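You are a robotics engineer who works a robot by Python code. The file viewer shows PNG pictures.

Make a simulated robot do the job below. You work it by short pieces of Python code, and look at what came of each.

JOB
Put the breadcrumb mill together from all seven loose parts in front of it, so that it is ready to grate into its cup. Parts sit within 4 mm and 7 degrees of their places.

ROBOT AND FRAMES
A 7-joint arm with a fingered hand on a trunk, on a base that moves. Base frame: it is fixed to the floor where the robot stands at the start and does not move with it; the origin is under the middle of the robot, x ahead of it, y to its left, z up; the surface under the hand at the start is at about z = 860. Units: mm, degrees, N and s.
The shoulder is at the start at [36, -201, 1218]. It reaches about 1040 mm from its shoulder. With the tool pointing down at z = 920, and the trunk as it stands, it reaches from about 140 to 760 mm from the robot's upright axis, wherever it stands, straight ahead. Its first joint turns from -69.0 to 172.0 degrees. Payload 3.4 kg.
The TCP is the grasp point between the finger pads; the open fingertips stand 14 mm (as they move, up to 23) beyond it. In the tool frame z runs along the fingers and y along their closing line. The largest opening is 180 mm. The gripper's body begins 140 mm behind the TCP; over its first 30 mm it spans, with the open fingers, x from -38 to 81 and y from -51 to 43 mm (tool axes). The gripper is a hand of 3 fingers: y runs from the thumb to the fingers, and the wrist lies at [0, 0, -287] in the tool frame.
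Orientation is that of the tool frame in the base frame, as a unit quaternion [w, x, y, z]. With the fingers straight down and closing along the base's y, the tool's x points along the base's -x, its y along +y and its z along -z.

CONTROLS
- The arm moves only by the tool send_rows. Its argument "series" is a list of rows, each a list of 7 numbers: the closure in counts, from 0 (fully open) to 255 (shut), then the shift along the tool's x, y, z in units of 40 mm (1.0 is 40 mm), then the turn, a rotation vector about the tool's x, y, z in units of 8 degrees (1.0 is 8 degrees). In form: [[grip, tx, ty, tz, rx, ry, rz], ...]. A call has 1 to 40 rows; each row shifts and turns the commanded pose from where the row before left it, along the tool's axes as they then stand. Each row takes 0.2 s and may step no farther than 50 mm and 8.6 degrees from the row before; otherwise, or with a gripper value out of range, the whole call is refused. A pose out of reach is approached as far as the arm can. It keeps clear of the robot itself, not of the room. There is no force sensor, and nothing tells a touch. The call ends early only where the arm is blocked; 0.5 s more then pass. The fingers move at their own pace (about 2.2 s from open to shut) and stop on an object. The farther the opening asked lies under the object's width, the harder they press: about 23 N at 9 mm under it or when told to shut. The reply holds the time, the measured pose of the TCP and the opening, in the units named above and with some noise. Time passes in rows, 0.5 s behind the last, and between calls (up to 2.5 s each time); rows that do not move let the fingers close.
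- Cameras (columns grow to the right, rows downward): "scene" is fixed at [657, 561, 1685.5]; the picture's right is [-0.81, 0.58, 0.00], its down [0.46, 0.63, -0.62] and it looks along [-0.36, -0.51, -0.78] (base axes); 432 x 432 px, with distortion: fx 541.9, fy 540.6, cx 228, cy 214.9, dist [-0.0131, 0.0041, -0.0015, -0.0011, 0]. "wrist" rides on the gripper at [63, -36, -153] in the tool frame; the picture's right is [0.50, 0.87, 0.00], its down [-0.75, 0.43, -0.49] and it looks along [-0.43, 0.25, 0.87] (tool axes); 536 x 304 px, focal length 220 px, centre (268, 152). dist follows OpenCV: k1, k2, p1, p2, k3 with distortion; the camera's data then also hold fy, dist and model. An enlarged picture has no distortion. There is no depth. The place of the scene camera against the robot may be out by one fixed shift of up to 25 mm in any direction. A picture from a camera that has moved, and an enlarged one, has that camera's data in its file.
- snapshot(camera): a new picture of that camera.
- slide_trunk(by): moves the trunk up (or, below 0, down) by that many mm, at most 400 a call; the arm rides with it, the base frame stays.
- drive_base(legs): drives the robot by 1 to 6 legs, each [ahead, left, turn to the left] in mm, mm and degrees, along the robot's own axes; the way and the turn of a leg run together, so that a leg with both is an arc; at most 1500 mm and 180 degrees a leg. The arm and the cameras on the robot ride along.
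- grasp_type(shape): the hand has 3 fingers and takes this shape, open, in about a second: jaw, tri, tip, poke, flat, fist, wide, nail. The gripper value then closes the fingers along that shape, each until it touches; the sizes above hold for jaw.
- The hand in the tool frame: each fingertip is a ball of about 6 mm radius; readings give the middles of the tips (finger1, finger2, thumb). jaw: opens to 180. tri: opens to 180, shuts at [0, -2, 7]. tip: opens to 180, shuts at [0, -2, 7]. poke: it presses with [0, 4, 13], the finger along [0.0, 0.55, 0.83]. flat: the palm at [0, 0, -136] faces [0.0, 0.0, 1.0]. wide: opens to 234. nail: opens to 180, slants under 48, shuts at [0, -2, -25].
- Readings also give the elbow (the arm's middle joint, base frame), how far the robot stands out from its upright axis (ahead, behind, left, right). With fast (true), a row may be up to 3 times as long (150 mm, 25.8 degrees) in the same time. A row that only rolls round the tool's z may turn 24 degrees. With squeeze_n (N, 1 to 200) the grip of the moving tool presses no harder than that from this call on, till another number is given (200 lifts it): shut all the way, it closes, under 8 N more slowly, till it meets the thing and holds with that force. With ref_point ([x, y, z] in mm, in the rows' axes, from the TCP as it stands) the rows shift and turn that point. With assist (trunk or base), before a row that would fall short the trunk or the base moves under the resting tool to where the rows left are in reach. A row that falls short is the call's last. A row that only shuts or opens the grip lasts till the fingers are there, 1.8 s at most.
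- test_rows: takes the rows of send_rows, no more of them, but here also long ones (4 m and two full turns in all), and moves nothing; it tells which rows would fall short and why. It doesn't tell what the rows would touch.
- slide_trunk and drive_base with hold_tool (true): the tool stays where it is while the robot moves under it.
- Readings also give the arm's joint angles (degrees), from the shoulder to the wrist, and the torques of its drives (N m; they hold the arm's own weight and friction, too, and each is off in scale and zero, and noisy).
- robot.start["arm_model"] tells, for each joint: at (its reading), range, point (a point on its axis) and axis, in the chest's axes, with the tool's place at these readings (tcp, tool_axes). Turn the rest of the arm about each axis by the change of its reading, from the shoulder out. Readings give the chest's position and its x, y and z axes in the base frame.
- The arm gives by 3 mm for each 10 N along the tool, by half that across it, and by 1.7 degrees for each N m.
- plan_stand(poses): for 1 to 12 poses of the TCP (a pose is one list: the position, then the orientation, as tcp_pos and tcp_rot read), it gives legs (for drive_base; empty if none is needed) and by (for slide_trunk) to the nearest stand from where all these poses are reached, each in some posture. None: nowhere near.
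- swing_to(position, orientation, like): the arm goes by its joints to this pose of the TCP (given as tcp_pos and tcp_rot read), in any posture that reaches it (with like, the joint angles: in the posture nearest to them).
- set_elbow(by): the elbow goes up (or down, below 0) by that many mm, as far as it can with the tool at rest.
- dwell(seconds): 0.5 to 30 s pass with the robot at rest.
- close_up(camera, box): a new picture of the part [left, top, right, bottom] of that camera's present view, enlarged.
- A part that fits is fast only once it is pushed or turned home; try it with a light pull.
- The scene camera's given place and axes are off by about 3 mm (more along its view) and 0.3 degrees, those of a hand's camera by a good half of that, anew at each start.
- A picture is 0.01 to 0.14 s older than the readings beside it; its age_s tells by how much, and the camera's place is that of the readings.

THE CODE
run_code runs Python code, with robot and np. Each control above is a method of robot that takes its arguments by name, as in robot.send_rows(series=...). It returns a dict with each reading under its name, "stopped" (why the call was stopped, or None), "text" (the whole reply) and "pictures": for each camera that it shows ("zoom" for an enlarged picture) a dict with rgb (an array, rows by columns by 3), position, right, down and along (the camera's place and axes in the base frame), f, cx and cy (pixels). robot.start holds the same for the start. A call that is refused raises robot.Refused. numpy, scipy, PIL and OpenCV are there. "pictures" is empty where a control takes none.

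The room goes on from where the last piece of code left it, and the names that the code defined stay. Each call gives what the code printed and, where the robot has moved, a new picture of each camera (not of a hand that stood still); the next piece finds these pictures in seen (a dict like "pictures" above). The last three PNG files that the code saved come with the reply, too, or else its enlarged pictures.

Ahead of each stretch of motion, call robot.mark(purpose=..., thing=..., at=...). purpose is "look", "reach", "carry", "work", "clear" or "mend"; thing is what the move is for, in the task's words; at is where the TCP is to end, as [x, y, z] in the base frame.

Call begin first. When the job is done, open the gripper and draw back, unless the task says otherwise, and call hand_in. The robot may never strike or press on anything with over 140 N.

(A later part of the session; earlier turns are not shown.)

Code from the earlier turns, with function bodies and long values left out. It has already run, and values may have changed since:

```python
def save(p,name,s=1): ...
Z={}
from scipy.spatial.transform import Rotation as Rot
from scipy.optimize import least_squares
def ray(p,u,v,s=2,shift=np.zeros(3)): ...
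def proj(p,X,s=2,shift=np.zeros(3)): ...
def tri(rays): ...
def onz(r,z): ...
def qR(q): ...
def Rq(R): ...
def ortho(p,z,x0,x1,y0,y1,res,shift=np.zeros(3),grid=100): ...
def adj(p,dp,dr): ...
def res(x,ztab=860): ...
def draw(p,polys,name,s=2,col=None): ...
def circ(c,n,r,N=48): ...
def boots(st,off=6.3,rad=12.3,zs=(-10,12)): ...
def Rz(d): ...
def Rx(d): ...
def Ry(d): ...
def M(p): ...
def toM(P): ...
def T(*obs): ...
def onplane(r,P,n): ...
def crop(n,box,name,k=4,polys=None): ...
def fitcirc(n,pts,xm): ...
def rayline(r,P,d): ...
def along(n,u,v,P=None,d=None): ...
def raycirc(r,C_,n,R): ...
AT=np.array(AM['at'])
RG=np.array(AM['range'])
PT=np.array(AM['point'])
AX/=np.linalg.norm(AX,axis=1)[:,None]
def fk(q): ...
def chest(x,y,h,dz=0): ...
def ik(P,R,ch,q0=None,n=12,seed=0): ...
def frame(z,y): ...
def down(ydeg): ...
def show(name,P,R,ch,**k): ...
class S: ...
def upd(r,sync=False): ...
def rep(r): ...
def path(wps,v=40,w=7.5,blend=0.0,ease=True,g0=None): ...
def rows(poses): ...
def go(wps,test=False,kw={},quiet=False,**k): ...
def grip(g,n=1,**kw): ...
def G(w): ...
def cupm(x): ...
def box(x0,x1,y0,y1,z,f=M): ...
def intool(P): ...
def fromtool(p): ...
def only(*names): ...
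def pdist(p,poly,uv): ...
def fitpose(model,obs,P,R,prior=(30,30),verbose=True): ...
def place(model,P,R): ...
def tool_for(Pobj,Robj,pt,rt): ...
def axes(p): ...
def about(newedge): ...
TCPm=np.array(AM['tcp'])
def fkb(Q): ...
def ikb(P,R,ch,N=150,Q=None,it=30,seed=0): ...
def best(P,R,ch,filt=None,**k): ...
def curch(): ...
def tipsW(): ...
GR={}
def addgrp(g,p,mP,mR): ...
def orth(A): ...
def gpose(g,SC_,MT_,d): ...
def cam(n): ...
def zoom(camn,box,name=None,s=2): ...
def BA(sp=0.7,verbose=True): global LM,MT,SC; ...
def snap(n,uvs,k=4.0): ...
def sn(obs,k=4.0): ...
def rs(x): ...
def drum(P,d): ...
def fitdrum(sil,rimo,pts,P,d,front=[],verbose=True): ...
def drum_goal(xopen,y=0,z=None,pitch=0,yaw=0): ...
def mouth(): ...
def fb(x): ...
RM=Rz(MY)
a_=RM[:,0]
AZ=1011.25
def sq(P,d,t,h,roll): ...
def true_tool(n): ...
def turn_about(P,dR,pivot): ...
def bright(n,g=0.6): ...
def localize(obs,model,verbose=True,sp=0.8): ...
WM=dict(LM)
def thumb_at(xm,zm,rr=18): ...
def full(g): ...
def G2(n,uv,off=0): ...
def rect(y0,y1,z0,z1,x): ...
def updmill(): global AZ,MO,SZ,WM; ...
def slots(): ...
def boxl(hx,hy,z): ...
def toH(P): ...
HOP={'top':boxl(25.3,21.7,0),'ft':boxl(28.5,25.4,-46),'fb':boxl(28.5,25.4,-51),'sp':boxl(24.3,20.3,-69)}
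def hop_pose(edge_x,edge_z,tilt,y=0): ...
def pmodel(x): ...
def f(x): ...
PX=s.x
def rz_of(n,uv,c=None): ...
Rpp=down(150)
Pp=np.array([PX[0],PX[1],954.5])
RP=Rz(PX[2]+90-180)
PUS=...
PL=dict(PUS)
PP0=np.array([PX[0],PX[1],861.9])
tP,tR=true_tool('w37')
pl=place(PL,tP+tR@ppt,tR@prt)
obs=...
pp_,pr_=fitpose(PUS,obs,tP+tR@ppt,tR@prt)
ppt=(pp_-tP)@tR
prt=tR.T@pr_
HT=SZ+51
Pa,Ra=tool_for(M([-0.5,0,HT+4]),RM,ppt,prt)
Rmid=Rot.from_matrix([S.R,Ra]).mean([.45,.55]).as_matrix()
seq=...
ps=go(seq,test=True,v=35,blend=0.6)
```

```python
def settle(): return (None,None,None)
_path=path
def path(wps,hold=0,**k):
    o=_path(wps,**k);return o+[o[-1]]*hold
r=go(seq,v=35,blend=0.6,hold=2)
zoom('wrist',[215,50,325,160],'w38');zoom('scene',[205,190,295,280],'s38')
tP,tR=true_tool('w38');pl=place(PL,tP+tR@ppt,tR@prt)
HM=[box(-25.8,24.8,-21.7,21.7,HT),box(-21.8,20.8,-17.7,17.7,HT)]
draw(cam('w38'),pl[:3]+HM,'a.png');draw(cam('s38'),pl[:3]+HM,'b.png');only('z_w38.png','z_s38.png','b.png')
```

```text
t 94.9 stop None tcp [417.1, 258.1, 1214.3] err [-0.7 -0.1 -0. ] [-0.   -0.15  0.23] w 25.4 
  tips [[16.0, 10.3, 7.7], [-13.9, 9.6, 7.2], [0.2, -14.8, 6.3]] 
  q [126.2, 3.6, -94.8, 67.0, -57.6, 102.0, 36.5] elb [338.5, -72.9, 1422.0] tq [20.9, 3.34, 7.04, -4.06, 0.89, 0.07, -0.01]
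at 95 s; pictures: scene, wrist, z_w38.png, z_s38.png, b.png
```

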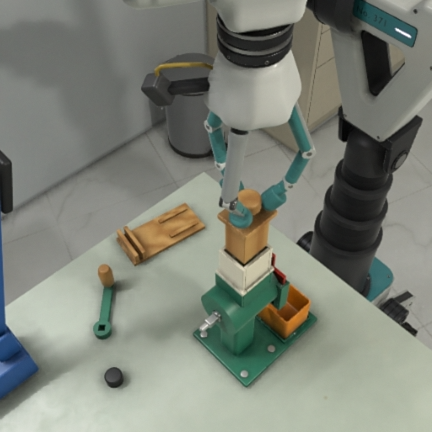

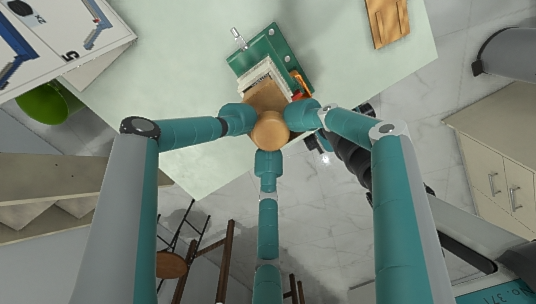

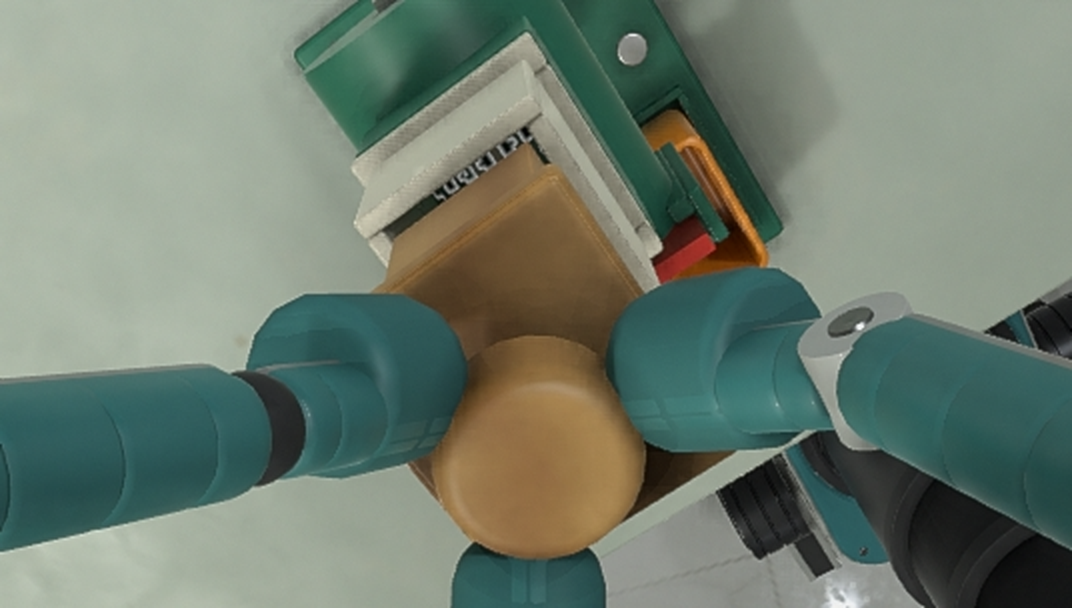

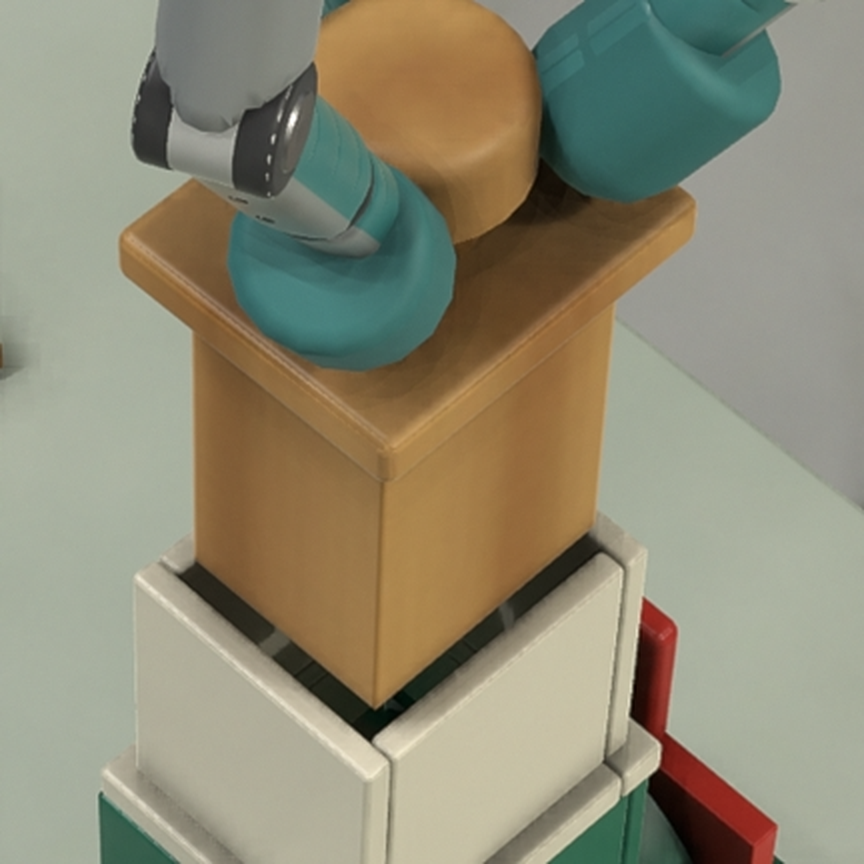

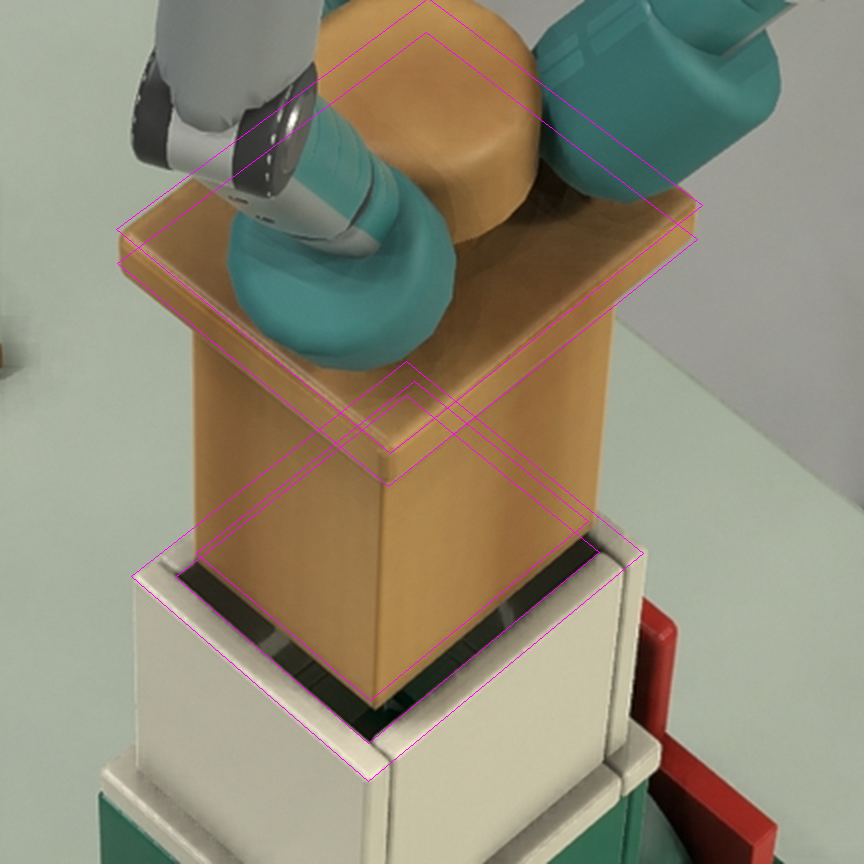

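```python
localize([('w38','bolt3',[(632,49)]),('w38','g4',[(728,237)])],WM,sp=1.0)
hp_,hr_=fitpose(HOP,[('s38','topD',[(132,575)]),('s38','topC',[(370,783)]),('s38','topB',[(648,551)]),('w38','topD',[(531,93)]),('w38','topC',[(351,228)]),('w38','ftD',[(529,29)]),('s34','topA',[(410,70)])],M([0,0,HT]),RM,prior=(2,0.4))
print('hopper',toM(hp_),Rot.from_matrix(RM.T@hr_).as_euler('xyz',degrees=True))
print('inner',[toM(onz(ray(cam('w38'),*uv),hp_[2])) for uv in[(529,124),(383,231)]],[toM(onz(ray(cam('s38'),*uv),hp_[2])) for uv in[(176,573),(372,740),(603,550)]])
print('pA',toM(T(('s38',196,558),('w38',530,142))[0]),'pD',toM(T(('s38',376,711),('w38',393,241))[0]))
zf=toM(T(('s38',376,711),('w38',393,241))[0])[2];print('pC',toM(onz(ray(cam('s38'),595,528),zf)))
for k,(sx,sy) in dict(A=(1,-1),B=(-1,-1),C=(-1,1),D=(1,1)).items(): PUS['p'+k]=np.array([20.2*sx,16.2*sy,0.3])
tP,tR=true_tool('w38')
pp_,pr_=fitpose(PUS,[('s38','pD',[(376,711)]),('s38','pA',[(196,558)]),('s38','pC',[(595,528)]),('s38','fD',[(387,449)]),('s38','fA',[(116,236)]),('s38','fC',[(699,200)]),('w38','pA',[(530,142)]),('w38','pD',[(393,241)]),('w38','fA',[(553,164)])],tP+tR@ppt,tR@prt)
print(toM(pp_),Rot.from_matrix(RM.T@pr_).as_euler('xyz',degrees=True))
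```

```text
loc [ 0.01 -0.22 -0.11  0.01  0.01  0.  ] [-0.   0.1  0.1 -0.1]
dx [-0.22  0.57  1.38 -0.23 -0.17  0.06] res [ 0.1 -0.   0.  -0.4 -0.3  0.1 -0.2  0.4  0.1 -0.5  0.   1.4 -0.3  0.2] sd [0.2  0.21 0.42 0.36 0.37 0.26]
hopper [  -0.14    0.59 1120.43] [-0.25 -0.14  0.06]
inner [array([  20.88,  -17.94, 1120.43]), array([  20.65,   17.81, 1120.43])] [array([  20.87,  -17.46, 1120.43]), array([  20.75,   18.25, 1120.43]), array([ -21.61,   18.3 , 1120.43])]
pA [  18.36  -16.37 1122.43] pD [  18.5    16.75 1123.13]
pC [ -21.89   16.39 1123.13]
dx [-0.13  0.66 -0.13  0.69  0.46  0.39] res [ 0.  -0.3  0.1  0.3 -0.1 -0.4  0.1  0.5 -0.4 -0.1 -0.2  0.3 -0.8  0.1  0.  -0.1  0.6  0.6] sd [0.22 0.23 0.57 0.36 0.3  0.34]
[  -1.5     0.26 1123.13] [0.72 0.23 0.58]
at 95 s; pictures: none, as the robot has not moved
```

```python
ppt=(pp_-tP)@tR;prt=tR.T@pr_;off=tP-S.P;dRo=tR@S.R.T
def pus_pose(z,x=-0.35,y=0.25):
    P,R=tool_for(M([x,y,z]),RM,ppt,prt);return P-off,dRo.T@R
r=go([(*pus_pose(1122.3),255,1.2),(*pus_pose(1115.5),255,2.5)],w=1.0)
zoom('scene',[205,195,295,285],'s39')
```

```text
t 96.4 stop None tcp [416.0, 259.0, 1207.3] err [-2.4 -0.4  0.6] [-0.05  0.05  0.31] w 25.0 
  tips [[16.0, 10.3, 7.7], [-13.9, 9.6, 7.2], [0.2, -14.8, 6.3]] 
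  q [125.9, 3.1, -95.3, 67.1, -57.9, 101.8, 37.2] elb [339.7, -70.5, 1421.5] tq [21.41, 3.23, 6.64, -4.04, 0.76, -0.04, 0.03]
at 96 s; pictures: scene, wrist, z_s39.png
```

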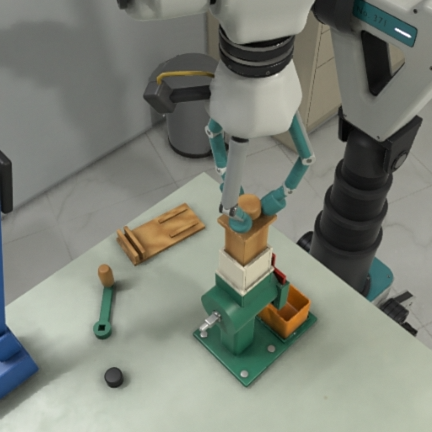

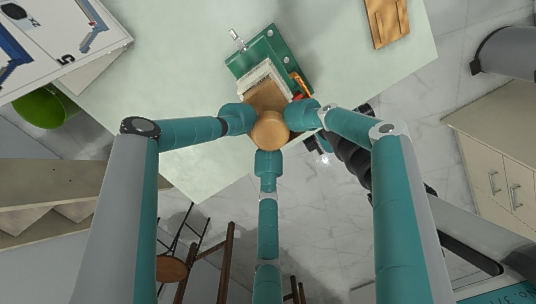

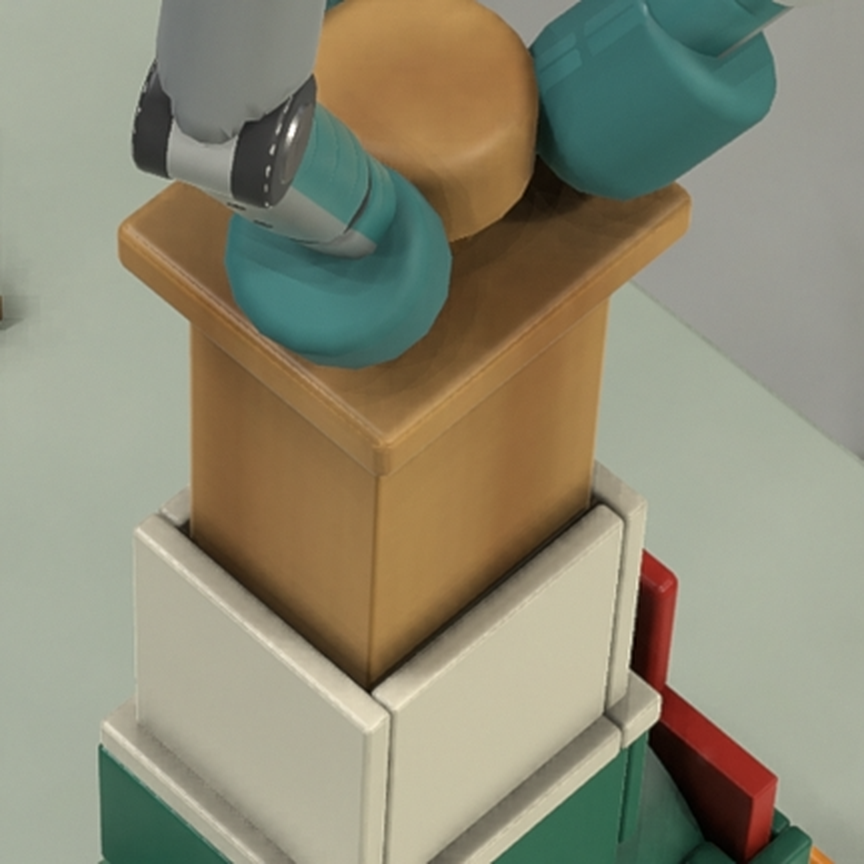

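```python
r=go([(*pus_pose(1075),255,12),(*pus_pose(1060),255,6)],blend=0.3)
zoom('scene',[205,205,295,295],'s40');zoom('wrist',[215,50,325,160],'w40')
draw(cam('s40'),place(PL,M([-0.35,0.25,1059.8]),RM)[:2],'a.png');only('z_w40.png','a.png')
```

```text
t 98.8 stop None tcp [419.2, 257.4, 1152.4] err [ 0.8 -2.   1.2] [-0.05  0.05  0.31] w 24.8 
  tips [[16.0, 10.3, 7.7], [-13.9, 9.6, 7.2], [0.1, -16.1, 5.9]] 
  q [122.3, 4.7, -97.7, 73.0, -60.0, 96.1, 39.3] elb [352.2, -82.1, 1400.4] tq [20.76, 2.91, 6.73, -3.89, 0.57, -0.03, -0.01]
at 99 s; pictures: scene, wrist, z_s40.png, z_w40.png, a.png
```

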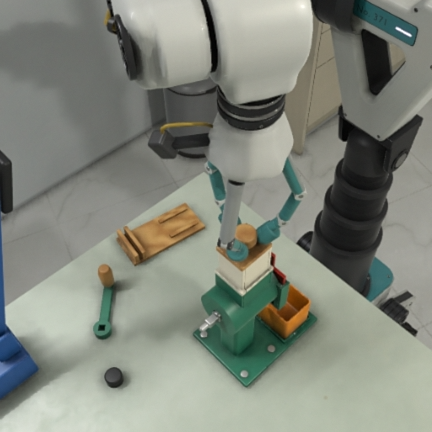

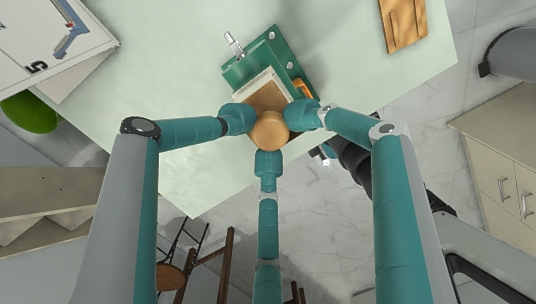

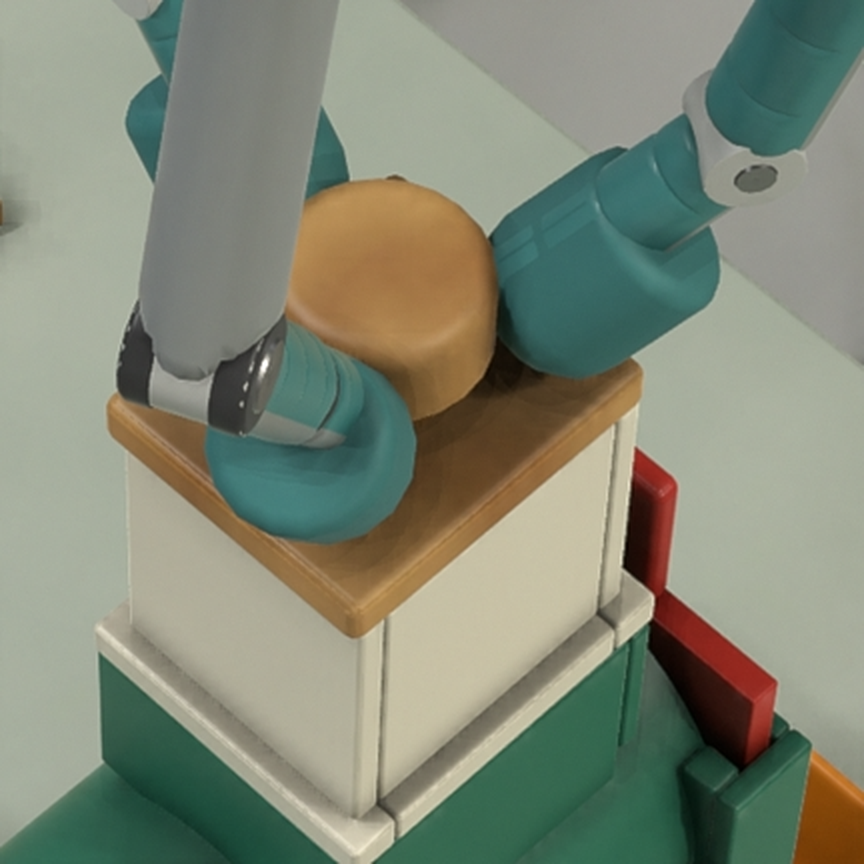

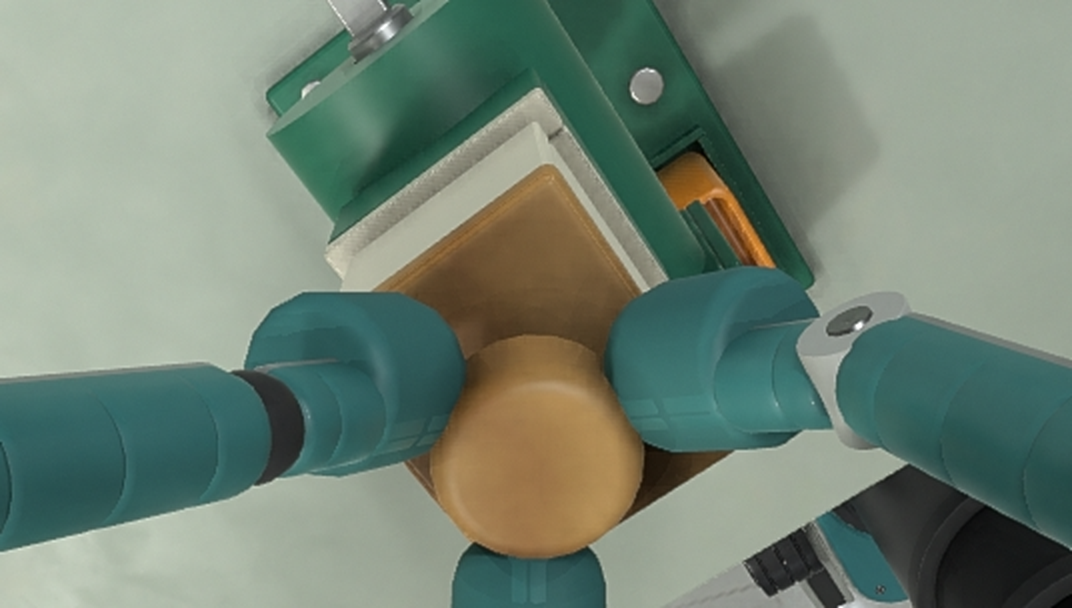

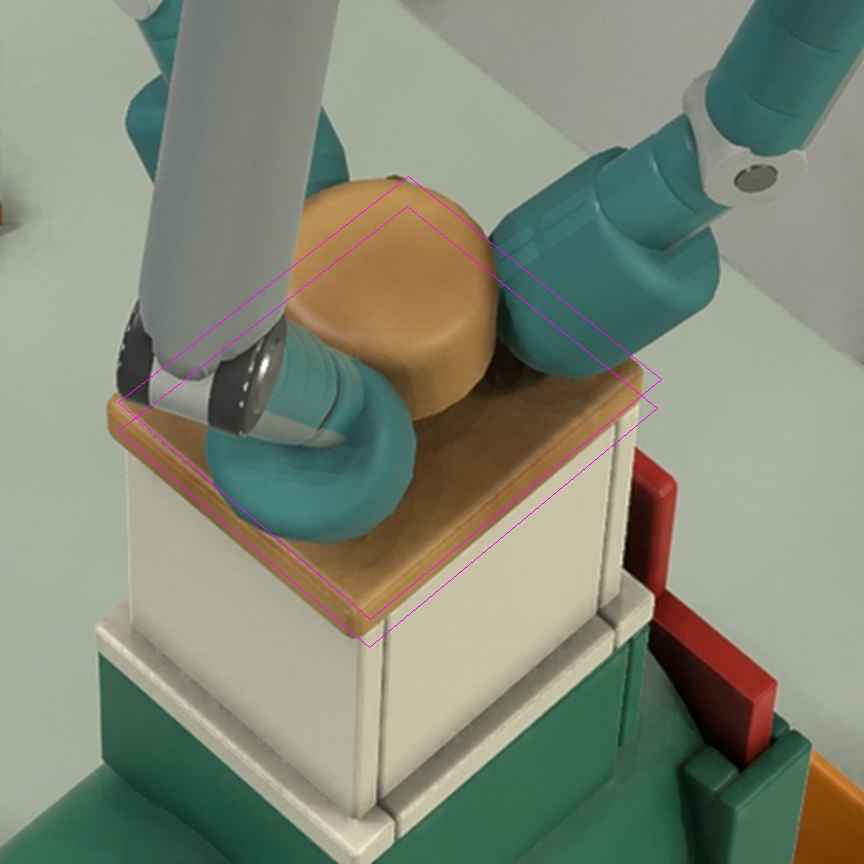

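```python
robot.mark(purpose='clear',thing='pusher',at=list(S.P+[0,0,30]))
zoom('wrist',[200,15,290,85],'w40s')
r=grip(G(46))
zoom('scene',[205,205,295,295],'s41');draw(cam('s41'),place(PL,M([-0.35,0.25,1059.8]),RM)[:2],'a.png')
zoom('scene',[175,285,247,357],'s_shaft');zoom('wrist',[195,10,285,80],'w_shaft')
sqo=[[('s_crank',258,698),('w37c',432,463),('w_small',425,351),('w35c',429,480)],[('s_crank',330,696),('w37c',486,493),('w_small',449,336)],[('s_crank',322,763),('w37c',471,535),('w_small',478,364),('w35c',471,547)],[('s_crank',247,764),('w37c',416,505),('w_small',455,381),('w35c',417,518)]]
sqp=np.array([T(*o)[0] for o in sqo]);print(sqp,[np.round(T(*o)[1],1) for o in sqo]);HUB=sqp.mean(0)
print(HUB,[round(np.linalg.norm(sqp[i]-sqp[i-1]),1) for i in range(4)],[round(np.degrees(np.arctan2(*(sqp[i]-sqp[i-1])[[1,0]])),1) for i in range(4)])
KN=T(('s_crank',311,90),('w37c',472,138),('w35c',399,170),('w_small',180,152));print(KN,np.degrees(np.arctan2(*(KN[0]-HUB)[[1,0]])),np.linalg.norm((KN[0]-HUB)[:2]))
print('hub R',[round(np.linalg.norm((onz(ray(cam(n),*uv),HUB[2])-HUB)[:2]),1) for n,uv in[('s_crank',(194,742)),('s_crank',(300,645)),('s_crank',(280,816)),('s_crank',(386,725)),('w37c',(380,480)),('w37c',(470,565)),('w37c',(522,510))]])
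for uv in[(263,655),(314,290),(350,650),(408,275)]: print('arm',onz(ray(cam('s_crank'),*uv),869))
only('a.png','z_s_shaft.png','z_w_shaft.png')
```

```text
t 100.1 stop None tcp [419.4, 258.4, 1150.7] err [ 1.  -1.  -0.5] [-0.05  0.05  0.31] w 46.7 
  tips [[25.5, 15.2, 6.9], [-25.9, 15.0, 7.0], [-0.3, -29.0, 6.8]] 
  q [122.2, 4.8, -97.8, 73.1, -60.1, 96.1, 39.4] elb [352.5, -82.6, 1400.7] tq [22.27, 2.72, 7.06, -4.1, 0.84, 0.06, -0.02]
[[591.7  105.79 875.07]
 [582.7  111.27 875.21]
 [588.61 120.61 874.79]
 [598.   114.89 874.24]] [array([0.2, 0.7, 0.5, 0.5]), array([0.6, 0.7, 1.2]), array([0.2, 0.6, 0.1, 0.7]), array([0.7, 0.8, 1.7, 0.8])]
[590.25 113.14 874.83] [np.float64(11.1), np.float64(10.5), np.float64(11.1), np.float64(11.0)] [np.float64(-124.7), np.float64(148.6), np.float64(57.7), np.float64(-31.4)]
(array([541.08,  42.41, 917.79]), [np.float64(0.14067509107222154), np.float64(0.45483382356500646), np.float64(0.4657656434948041), np.float64(0.10865976520771879)]) -124.80685600920168 86.13945775928124
hub R [np.float64(13.9), np.float64(14.2), np.float64(13.9), np.float64(14.6), np.float64(13.5), np.float64(13.6), np.float64(14.7)]
arm [586.99  96.33 869.  ]
arm [550.67  43.19 869.  ]
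arm [575.81 103.27 869.  ]
arm [537.18  49.41 869.  ]
at 100 s; pictures: scene, wrist, a.png, z_s_shaft.png, z_w_shaft.png
```

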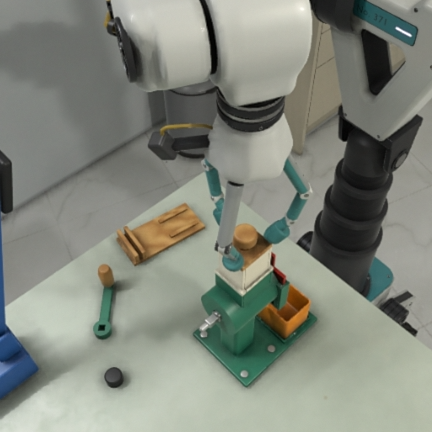

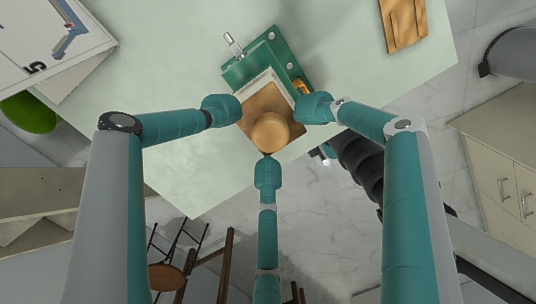

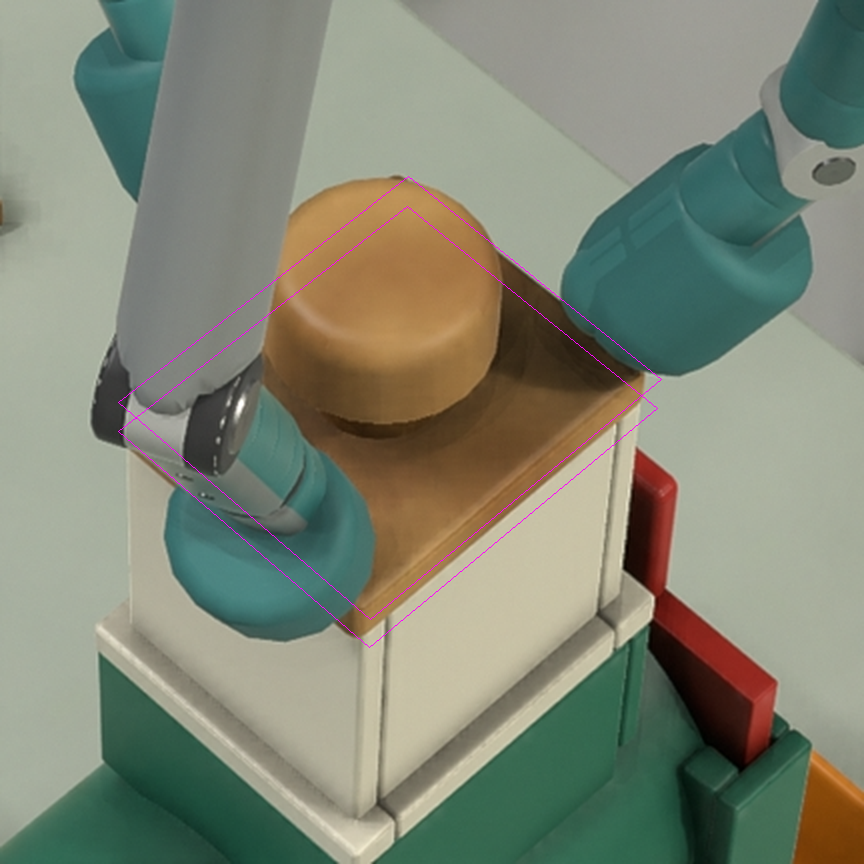

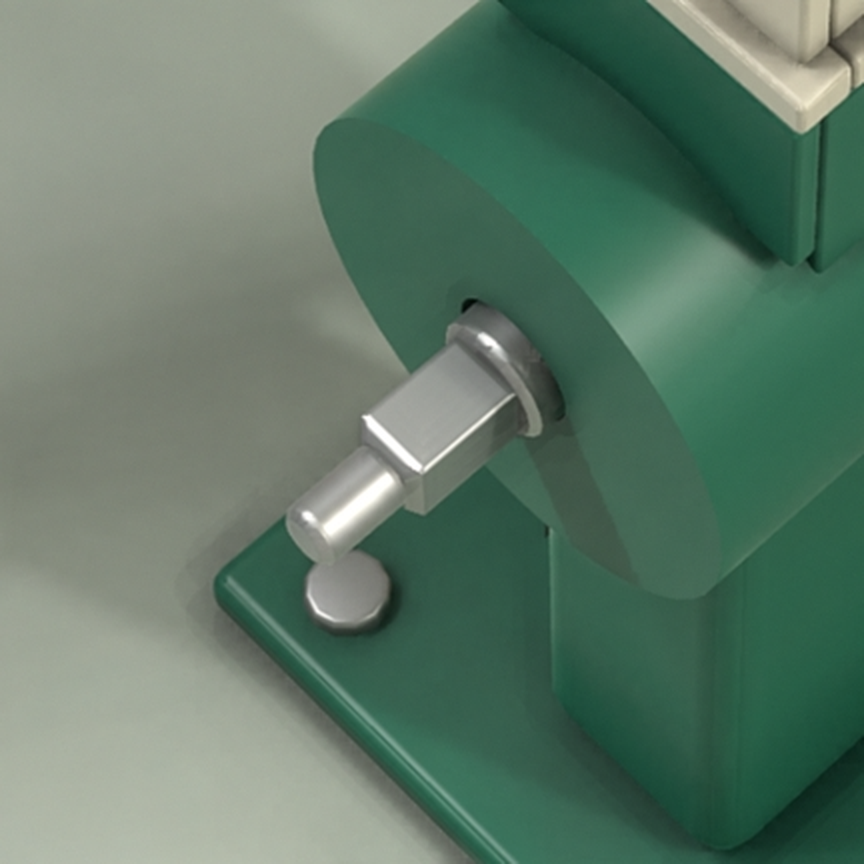

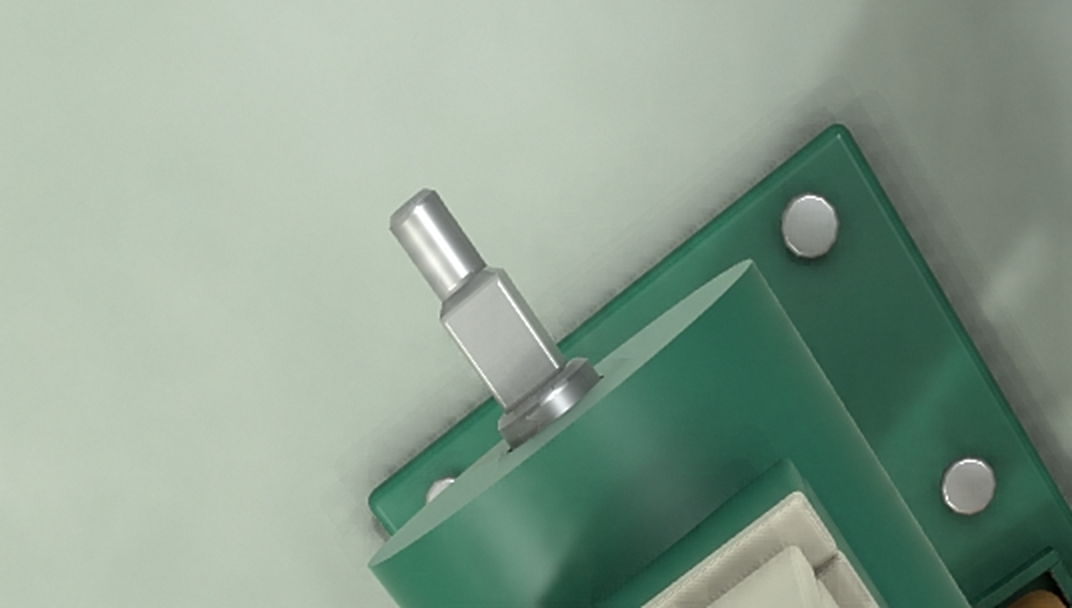

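```python
import inspect
zoom('scene',[0,0,432,432],'s_all')
from PIL import Image
only('z_s_all.png','z_s_shaft.png','z_w_shaft.png')
```

```text
at 100 s; pictures: z_s_all.png, z_s_shaft.png, z_w_shaft.png
```

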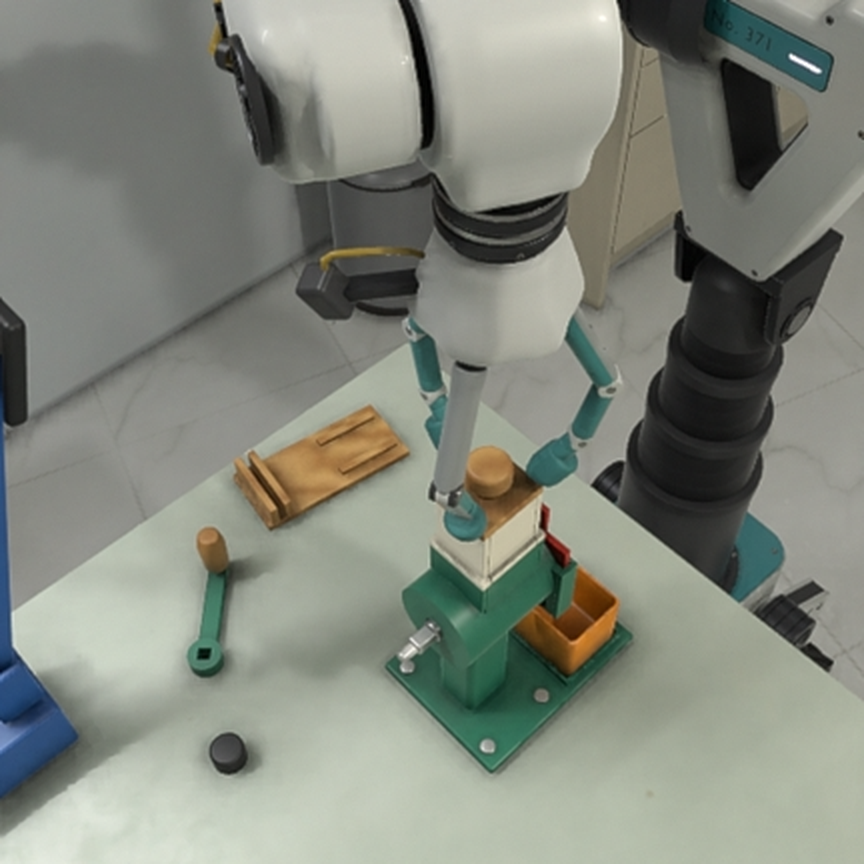

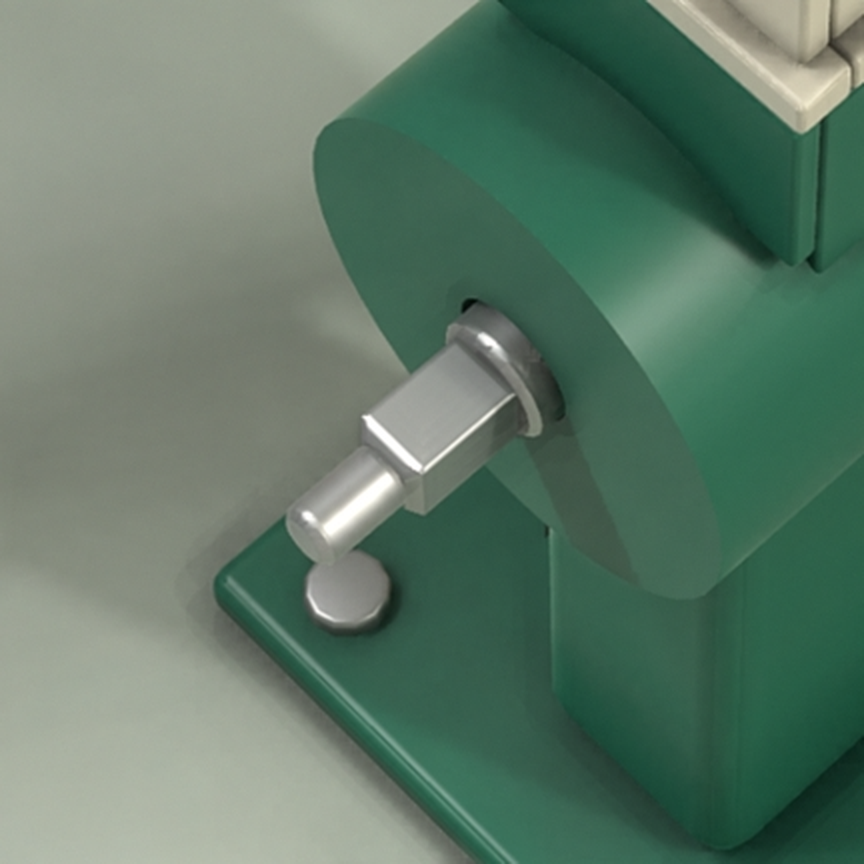

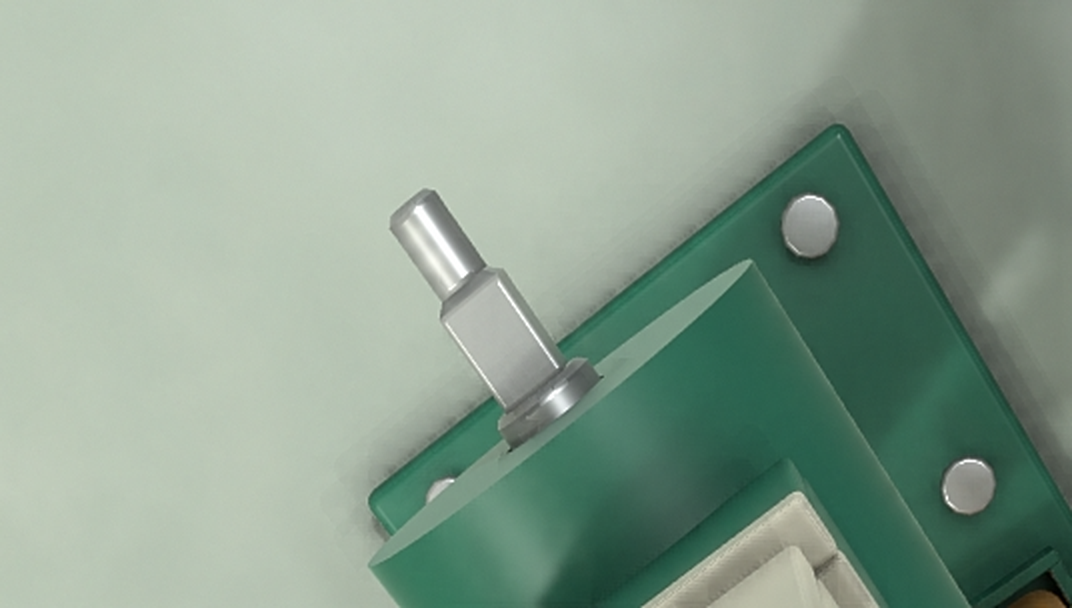

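```python
print({k:np.round(v,1).tolist() for k,v in WM.items() if np.ndim(v)==1})
```

```text
{'gTLm': [468.2, 31.9, 938.0], 'gTRm': [467.7, -37.9, 938.0], 'gTLp': [473.0, 31.7, 938.1], 'rack': [335.7, 32.9, 860.4], 'pb2': [370.5, 104.2, 862.8], 'pb': [397.2, 121.3, 862.2], 'bolt1': [461.5, 216.4, 870.4], 'bolt3': [402.0, 207.9, 870.3], 'bolt2': [388.5, 299.0, 870.6], 'bolt4': [448.0, 307.6, 870.7], 'so1': [392.8, 227.9, 1068.2], 'so2': [385.1, 276.7, 1068.0], 'so3': [441.8, 285.2, 1068.0], 'so4': [448.8, 236.0, 1068.0], 'st1': [367.7, 406.6, 859.8], 'st2': [623.8, 149.8, 861.1], 'tr1': [301.3, 294.3, 873.0], 'tr2': [366.5, 303.8, 873.9], 'tr3': [316.4, 187.5, 873.8], 'g1': [377.1, 291.0, 1029.9], 'g2': [361.2, 288.6, 1029.5], 'hopA': [481.3, 146.5, 929.7], 'hopB': [449.9, 177.0, 930.2], 'hopC': [485.3, 212.8, 929.7], 'hopD': [516.5, 182.9, 929.4], 'hub': [590.2, 113.4, 875.4], 'knob': [541.3, 42.2, 917.2], 'cap': [613.2, 196.0, 878.5], 'push': [394.6, 95.9, 953.3], 'gTRp': [472.1, -37.9, 937.9], 'g3': [388.9, 212.3, 1030.2], 'g4': [372.6, 210.0, 1030.5]}
at 100 s; pictures: none, as the robot has not moved
```

```python
for n,bx in [('s_shaft',(270,280,590,600)),('w_shaft',(360,170,660,470))]:
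    im=Image.fromarray(Z[n]['rgb']);print(im.size)
    b=[v//2 for v in bx]
    im.crop(b).resize(((b[2]-b[0])*6,(b[3]-b[1])*6),Image.BICUBIC).save('c_'+n+'.png')
```

```text
(432, 432)
(536, 304)
at 100 s; pictures: c_s_shaft.png, c_w_shaft.png
```

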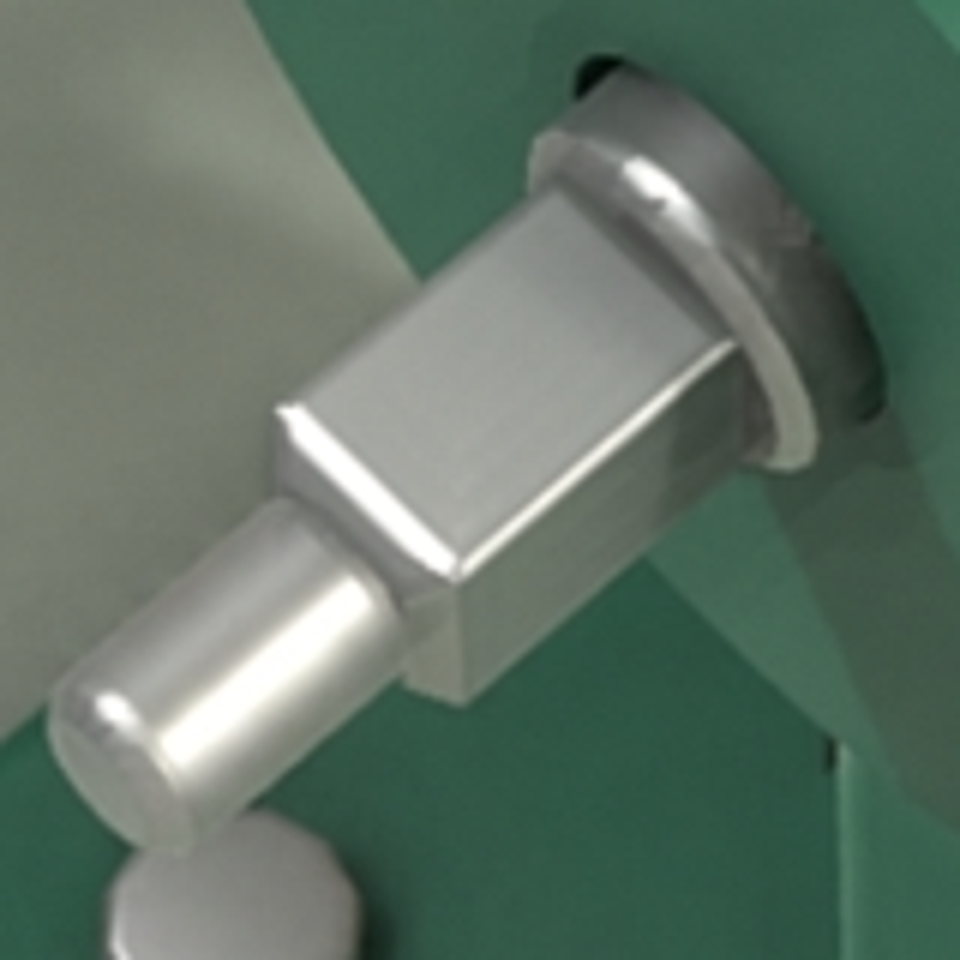

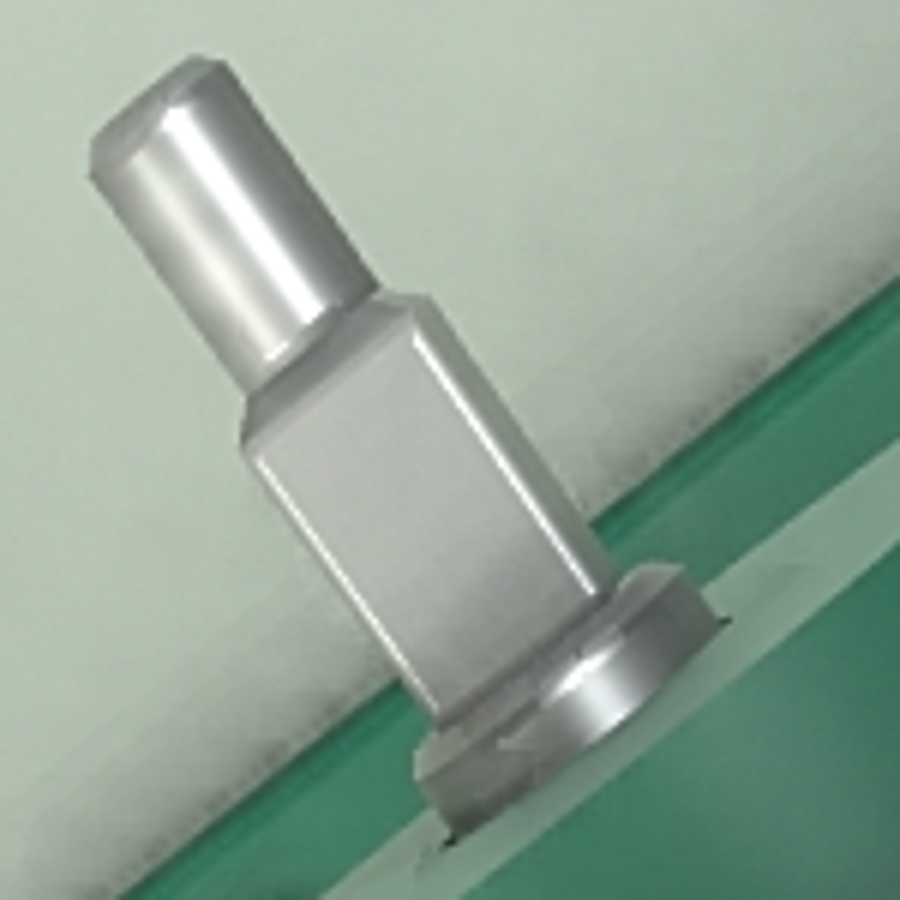

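```python
sc=lambda u,v:(270+u/3,280+v/3); wr=lambda u,v:(360+u/3,170+v/3)
def shaft(x):
    dy,dz,ph,s,xe,xt=x[:6]
    Rr=Rx(ph);h=s/2;o=np.array([0,dy,AZ+dz])
    def P(p): return M(np.atleast_2d(p)@Rr.T+o) if True else 0
    m={}
    for k,(y,z) in dict(A=(-h,h),B=(h,h),C=(h,-h),D=(-h,-h)).items():
        m[k]=np.array([M(Rr@np.array([xe,y,z])+o)]);m['e'+k]=np.array([M(Rr@np.array([xx,y,z])+o) for xx in np.linspace(51,xe,5)])
    m['sq']=np.array([m[k][0] for k in 'ABCDA'])
    m['tip']=circ(M(o+[xt,0,0]),a_,3.2);m['tip2']=circ(M(o+[xt-.8,0,0]),a_,4);m['j']=circ(M(o+[51.2,0,0]),a_,8)
    m['tc']=np.array([M(o+[xt,0,0])])
    return m
print(M([0,0,AZ]),a_,GR[Z['w_shaft']['grp']]['d'])
obs=[('s_shaft','A',sc(275,410)),('s_shaft','B',sc(460,578)),('s_shaft','C',sc(463,706)),('s_shaft','eA',sc(530,203)),('s_shaft','eB',sc(725,352)),('s_shaft','eC',sc(740,464)),('s_shaft','tc',sc(110,785)),
('w_shaft','B',wr(240,445)),('w_shaft','A',wr(412,322)),('w_shaft','D',wr(430,299)),('w_shaft','eB',wr(425,705)),('w_shaft','eA',wr(592,590)),('w_shaft','eD',wr(610,556)),('w_shaft','tc',wr(140,97))]
def f(x):
    m=shaft(x);out=[]
    for n,k,uv in obs:
        c=dict(cam(n))
        if n=='w_shaft': c['position']=c['position']+x[6:9]
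        W=m[k]
        if len(W)==1: out+=list((proj(c,W[0],2)-uv)*((W[0]-c['position'])@c['along'])/(2*c['f']))
        else: out.append(pdist(c,W,uv))
    return np.r_[np.array(out)/0.15,x[6:9]/1.0]
s=least_squares(f,[0,0,0,10,66,79,0,0,0]);print(s.x.round(2),(s.fun*.15).round(2),np.sqrt(np.diag(np.linalg.inv(s.jac.T@s.jac))).round(2))
SHX=s.x.copy();m=shaft(s.x)
draw(cam('s_shaft'),list(m.values())+[circ(M([48.1,0,AZ]),a_,34)],'o1.png');draw(cam('w_shaft'),[v-s.x[6:9] for v in m.values()],'o2.png')
```

```text
[ 417.11  256.44 1010.35] [0.99 0.15 0.  ] [0. 0. 0. 0. 0. 0.]
[ 0.54  0.51 -0.46  9.7  67.23 80.75  0.08 -0.02  0.05] [ 0.27  0.07 -0.06  0.16 -0.01 -0.19 -0.03  0.05 -0.05 -0.17 -0.    0.04  0.32 -0.14 -0.35 -0.06  0.01  0.09 -0.33  0.13  0.06  0.09  0.01 -0.
  0.01] [0.63 1.59 0.59 0.09 0.53 0.49 0.42 0.88 0.97]
at 100 s; pictures: o1.png, o2.png
```

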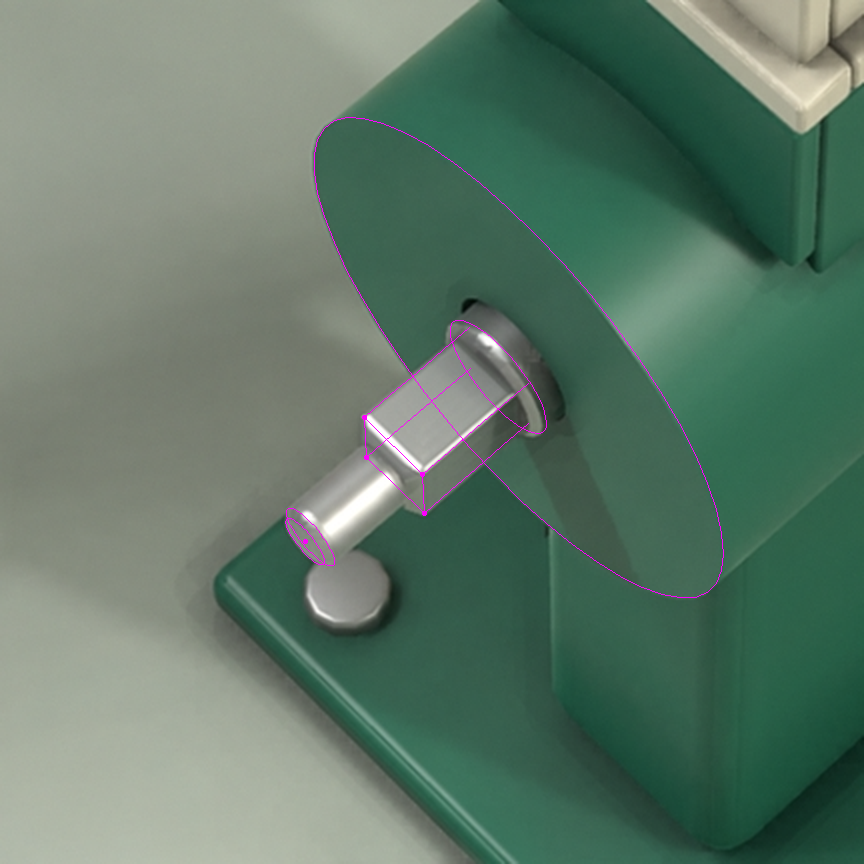

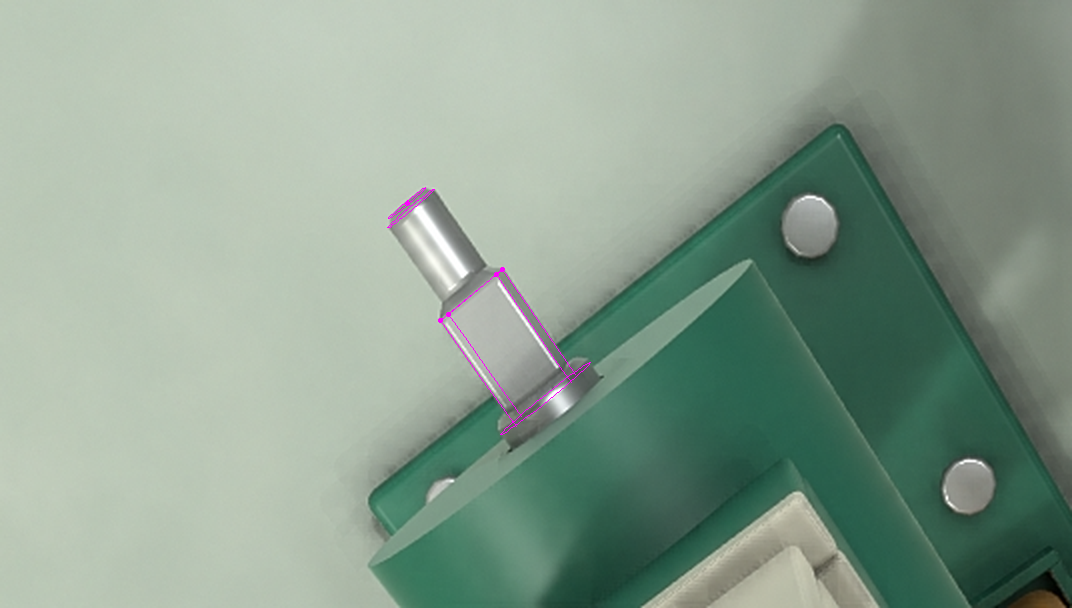

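```python
print(RG.T,AT,'\n',PT,'\n',AX,TCPm)
q=np.array(S.last['joint angles']);c,A=curch();p,r,pts,axs=fkb(q[None]);pts=pts[0]@A.T+c;axs=axs[0]@A.T
print(pts.round(0),axs.round(2))
W=S.mP-287*S.mR[:,2];print(W)
polys=[np.array([S.mP,W]),np.linspace(pts[3],W,20),np.linspace(W-120*axs[5],W+120*axs[5],13)]+[ (W+k*axs[5])[None] for k in (-100,-50,0,50,100)]+[circ(W+k*axs[5],axs[5],50) for k in (-100,-50,0,50,100)]
draw(cam('s_all'),polys,'o1.png')
im=Image.new('RGB',(1296,864))
for i,n in enumerate(['s_top','s_hand1','s6','s7','s16','s26']):
    im.paste(Image.fromarray(Z[n]['rgb']),(432*(i%3),432*(i//3)))
im.save('o2.png')
```

```text
[[ -66.  -23. -147.    2. -164. -115. -172.]
 [ 170.  147.  147.  144.  164.  115.  172.]] [ 121.4   -12.92  -54.11   90.7   121.08 -115.11   29.67] 
 [[  16.8 -125.3    0.5]
 [  16.8 -200.2    0.6]
 [ 112.7 -174.4   59.4]
 [ 321.6  -88.7  209.7]
 [ 294.5    8.3  271.5]
 [ 238.3  231.2  370.9]
 [ 241.4  231.2  316. ]] 
 [[ 0.   -1.    0.  ]
 [ 0.52 -0.   -0.85]
 [ 0.83  0.22  0.51]
 [-0.31 -0.57  0.76]
 [-0.47  0.79  0.4 ]
 [ 0.87  0.49  0.05]
 [ 0.06 -0.   -1.  ]] [254.5 231.1  84.2]
[[   9.  -36. 1216.]
 [  16. -111. 1216.]
 [ 117. -111. 1272.]
 [ 354.  -80. 1400.]
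 [ 415.   18. 1423.]
 [ 424.  268. 1440.]
 [ 423.  266. 1385.]] [[ 0.09 -1.   -0.  ]
 [ 0.48  0.05 -0.87]
 [ 0.88 -0.    0.48]
 [-0.48  0.09  0.87]
 [ 0.3   0.95  0.07]
 [-0.95  0.3   0.01]
 [-0.02 -0.03 -1.  ]]
[ 426.64  268.18 1437.44]
at 100 s; pictures: o1.png, o2.png
```

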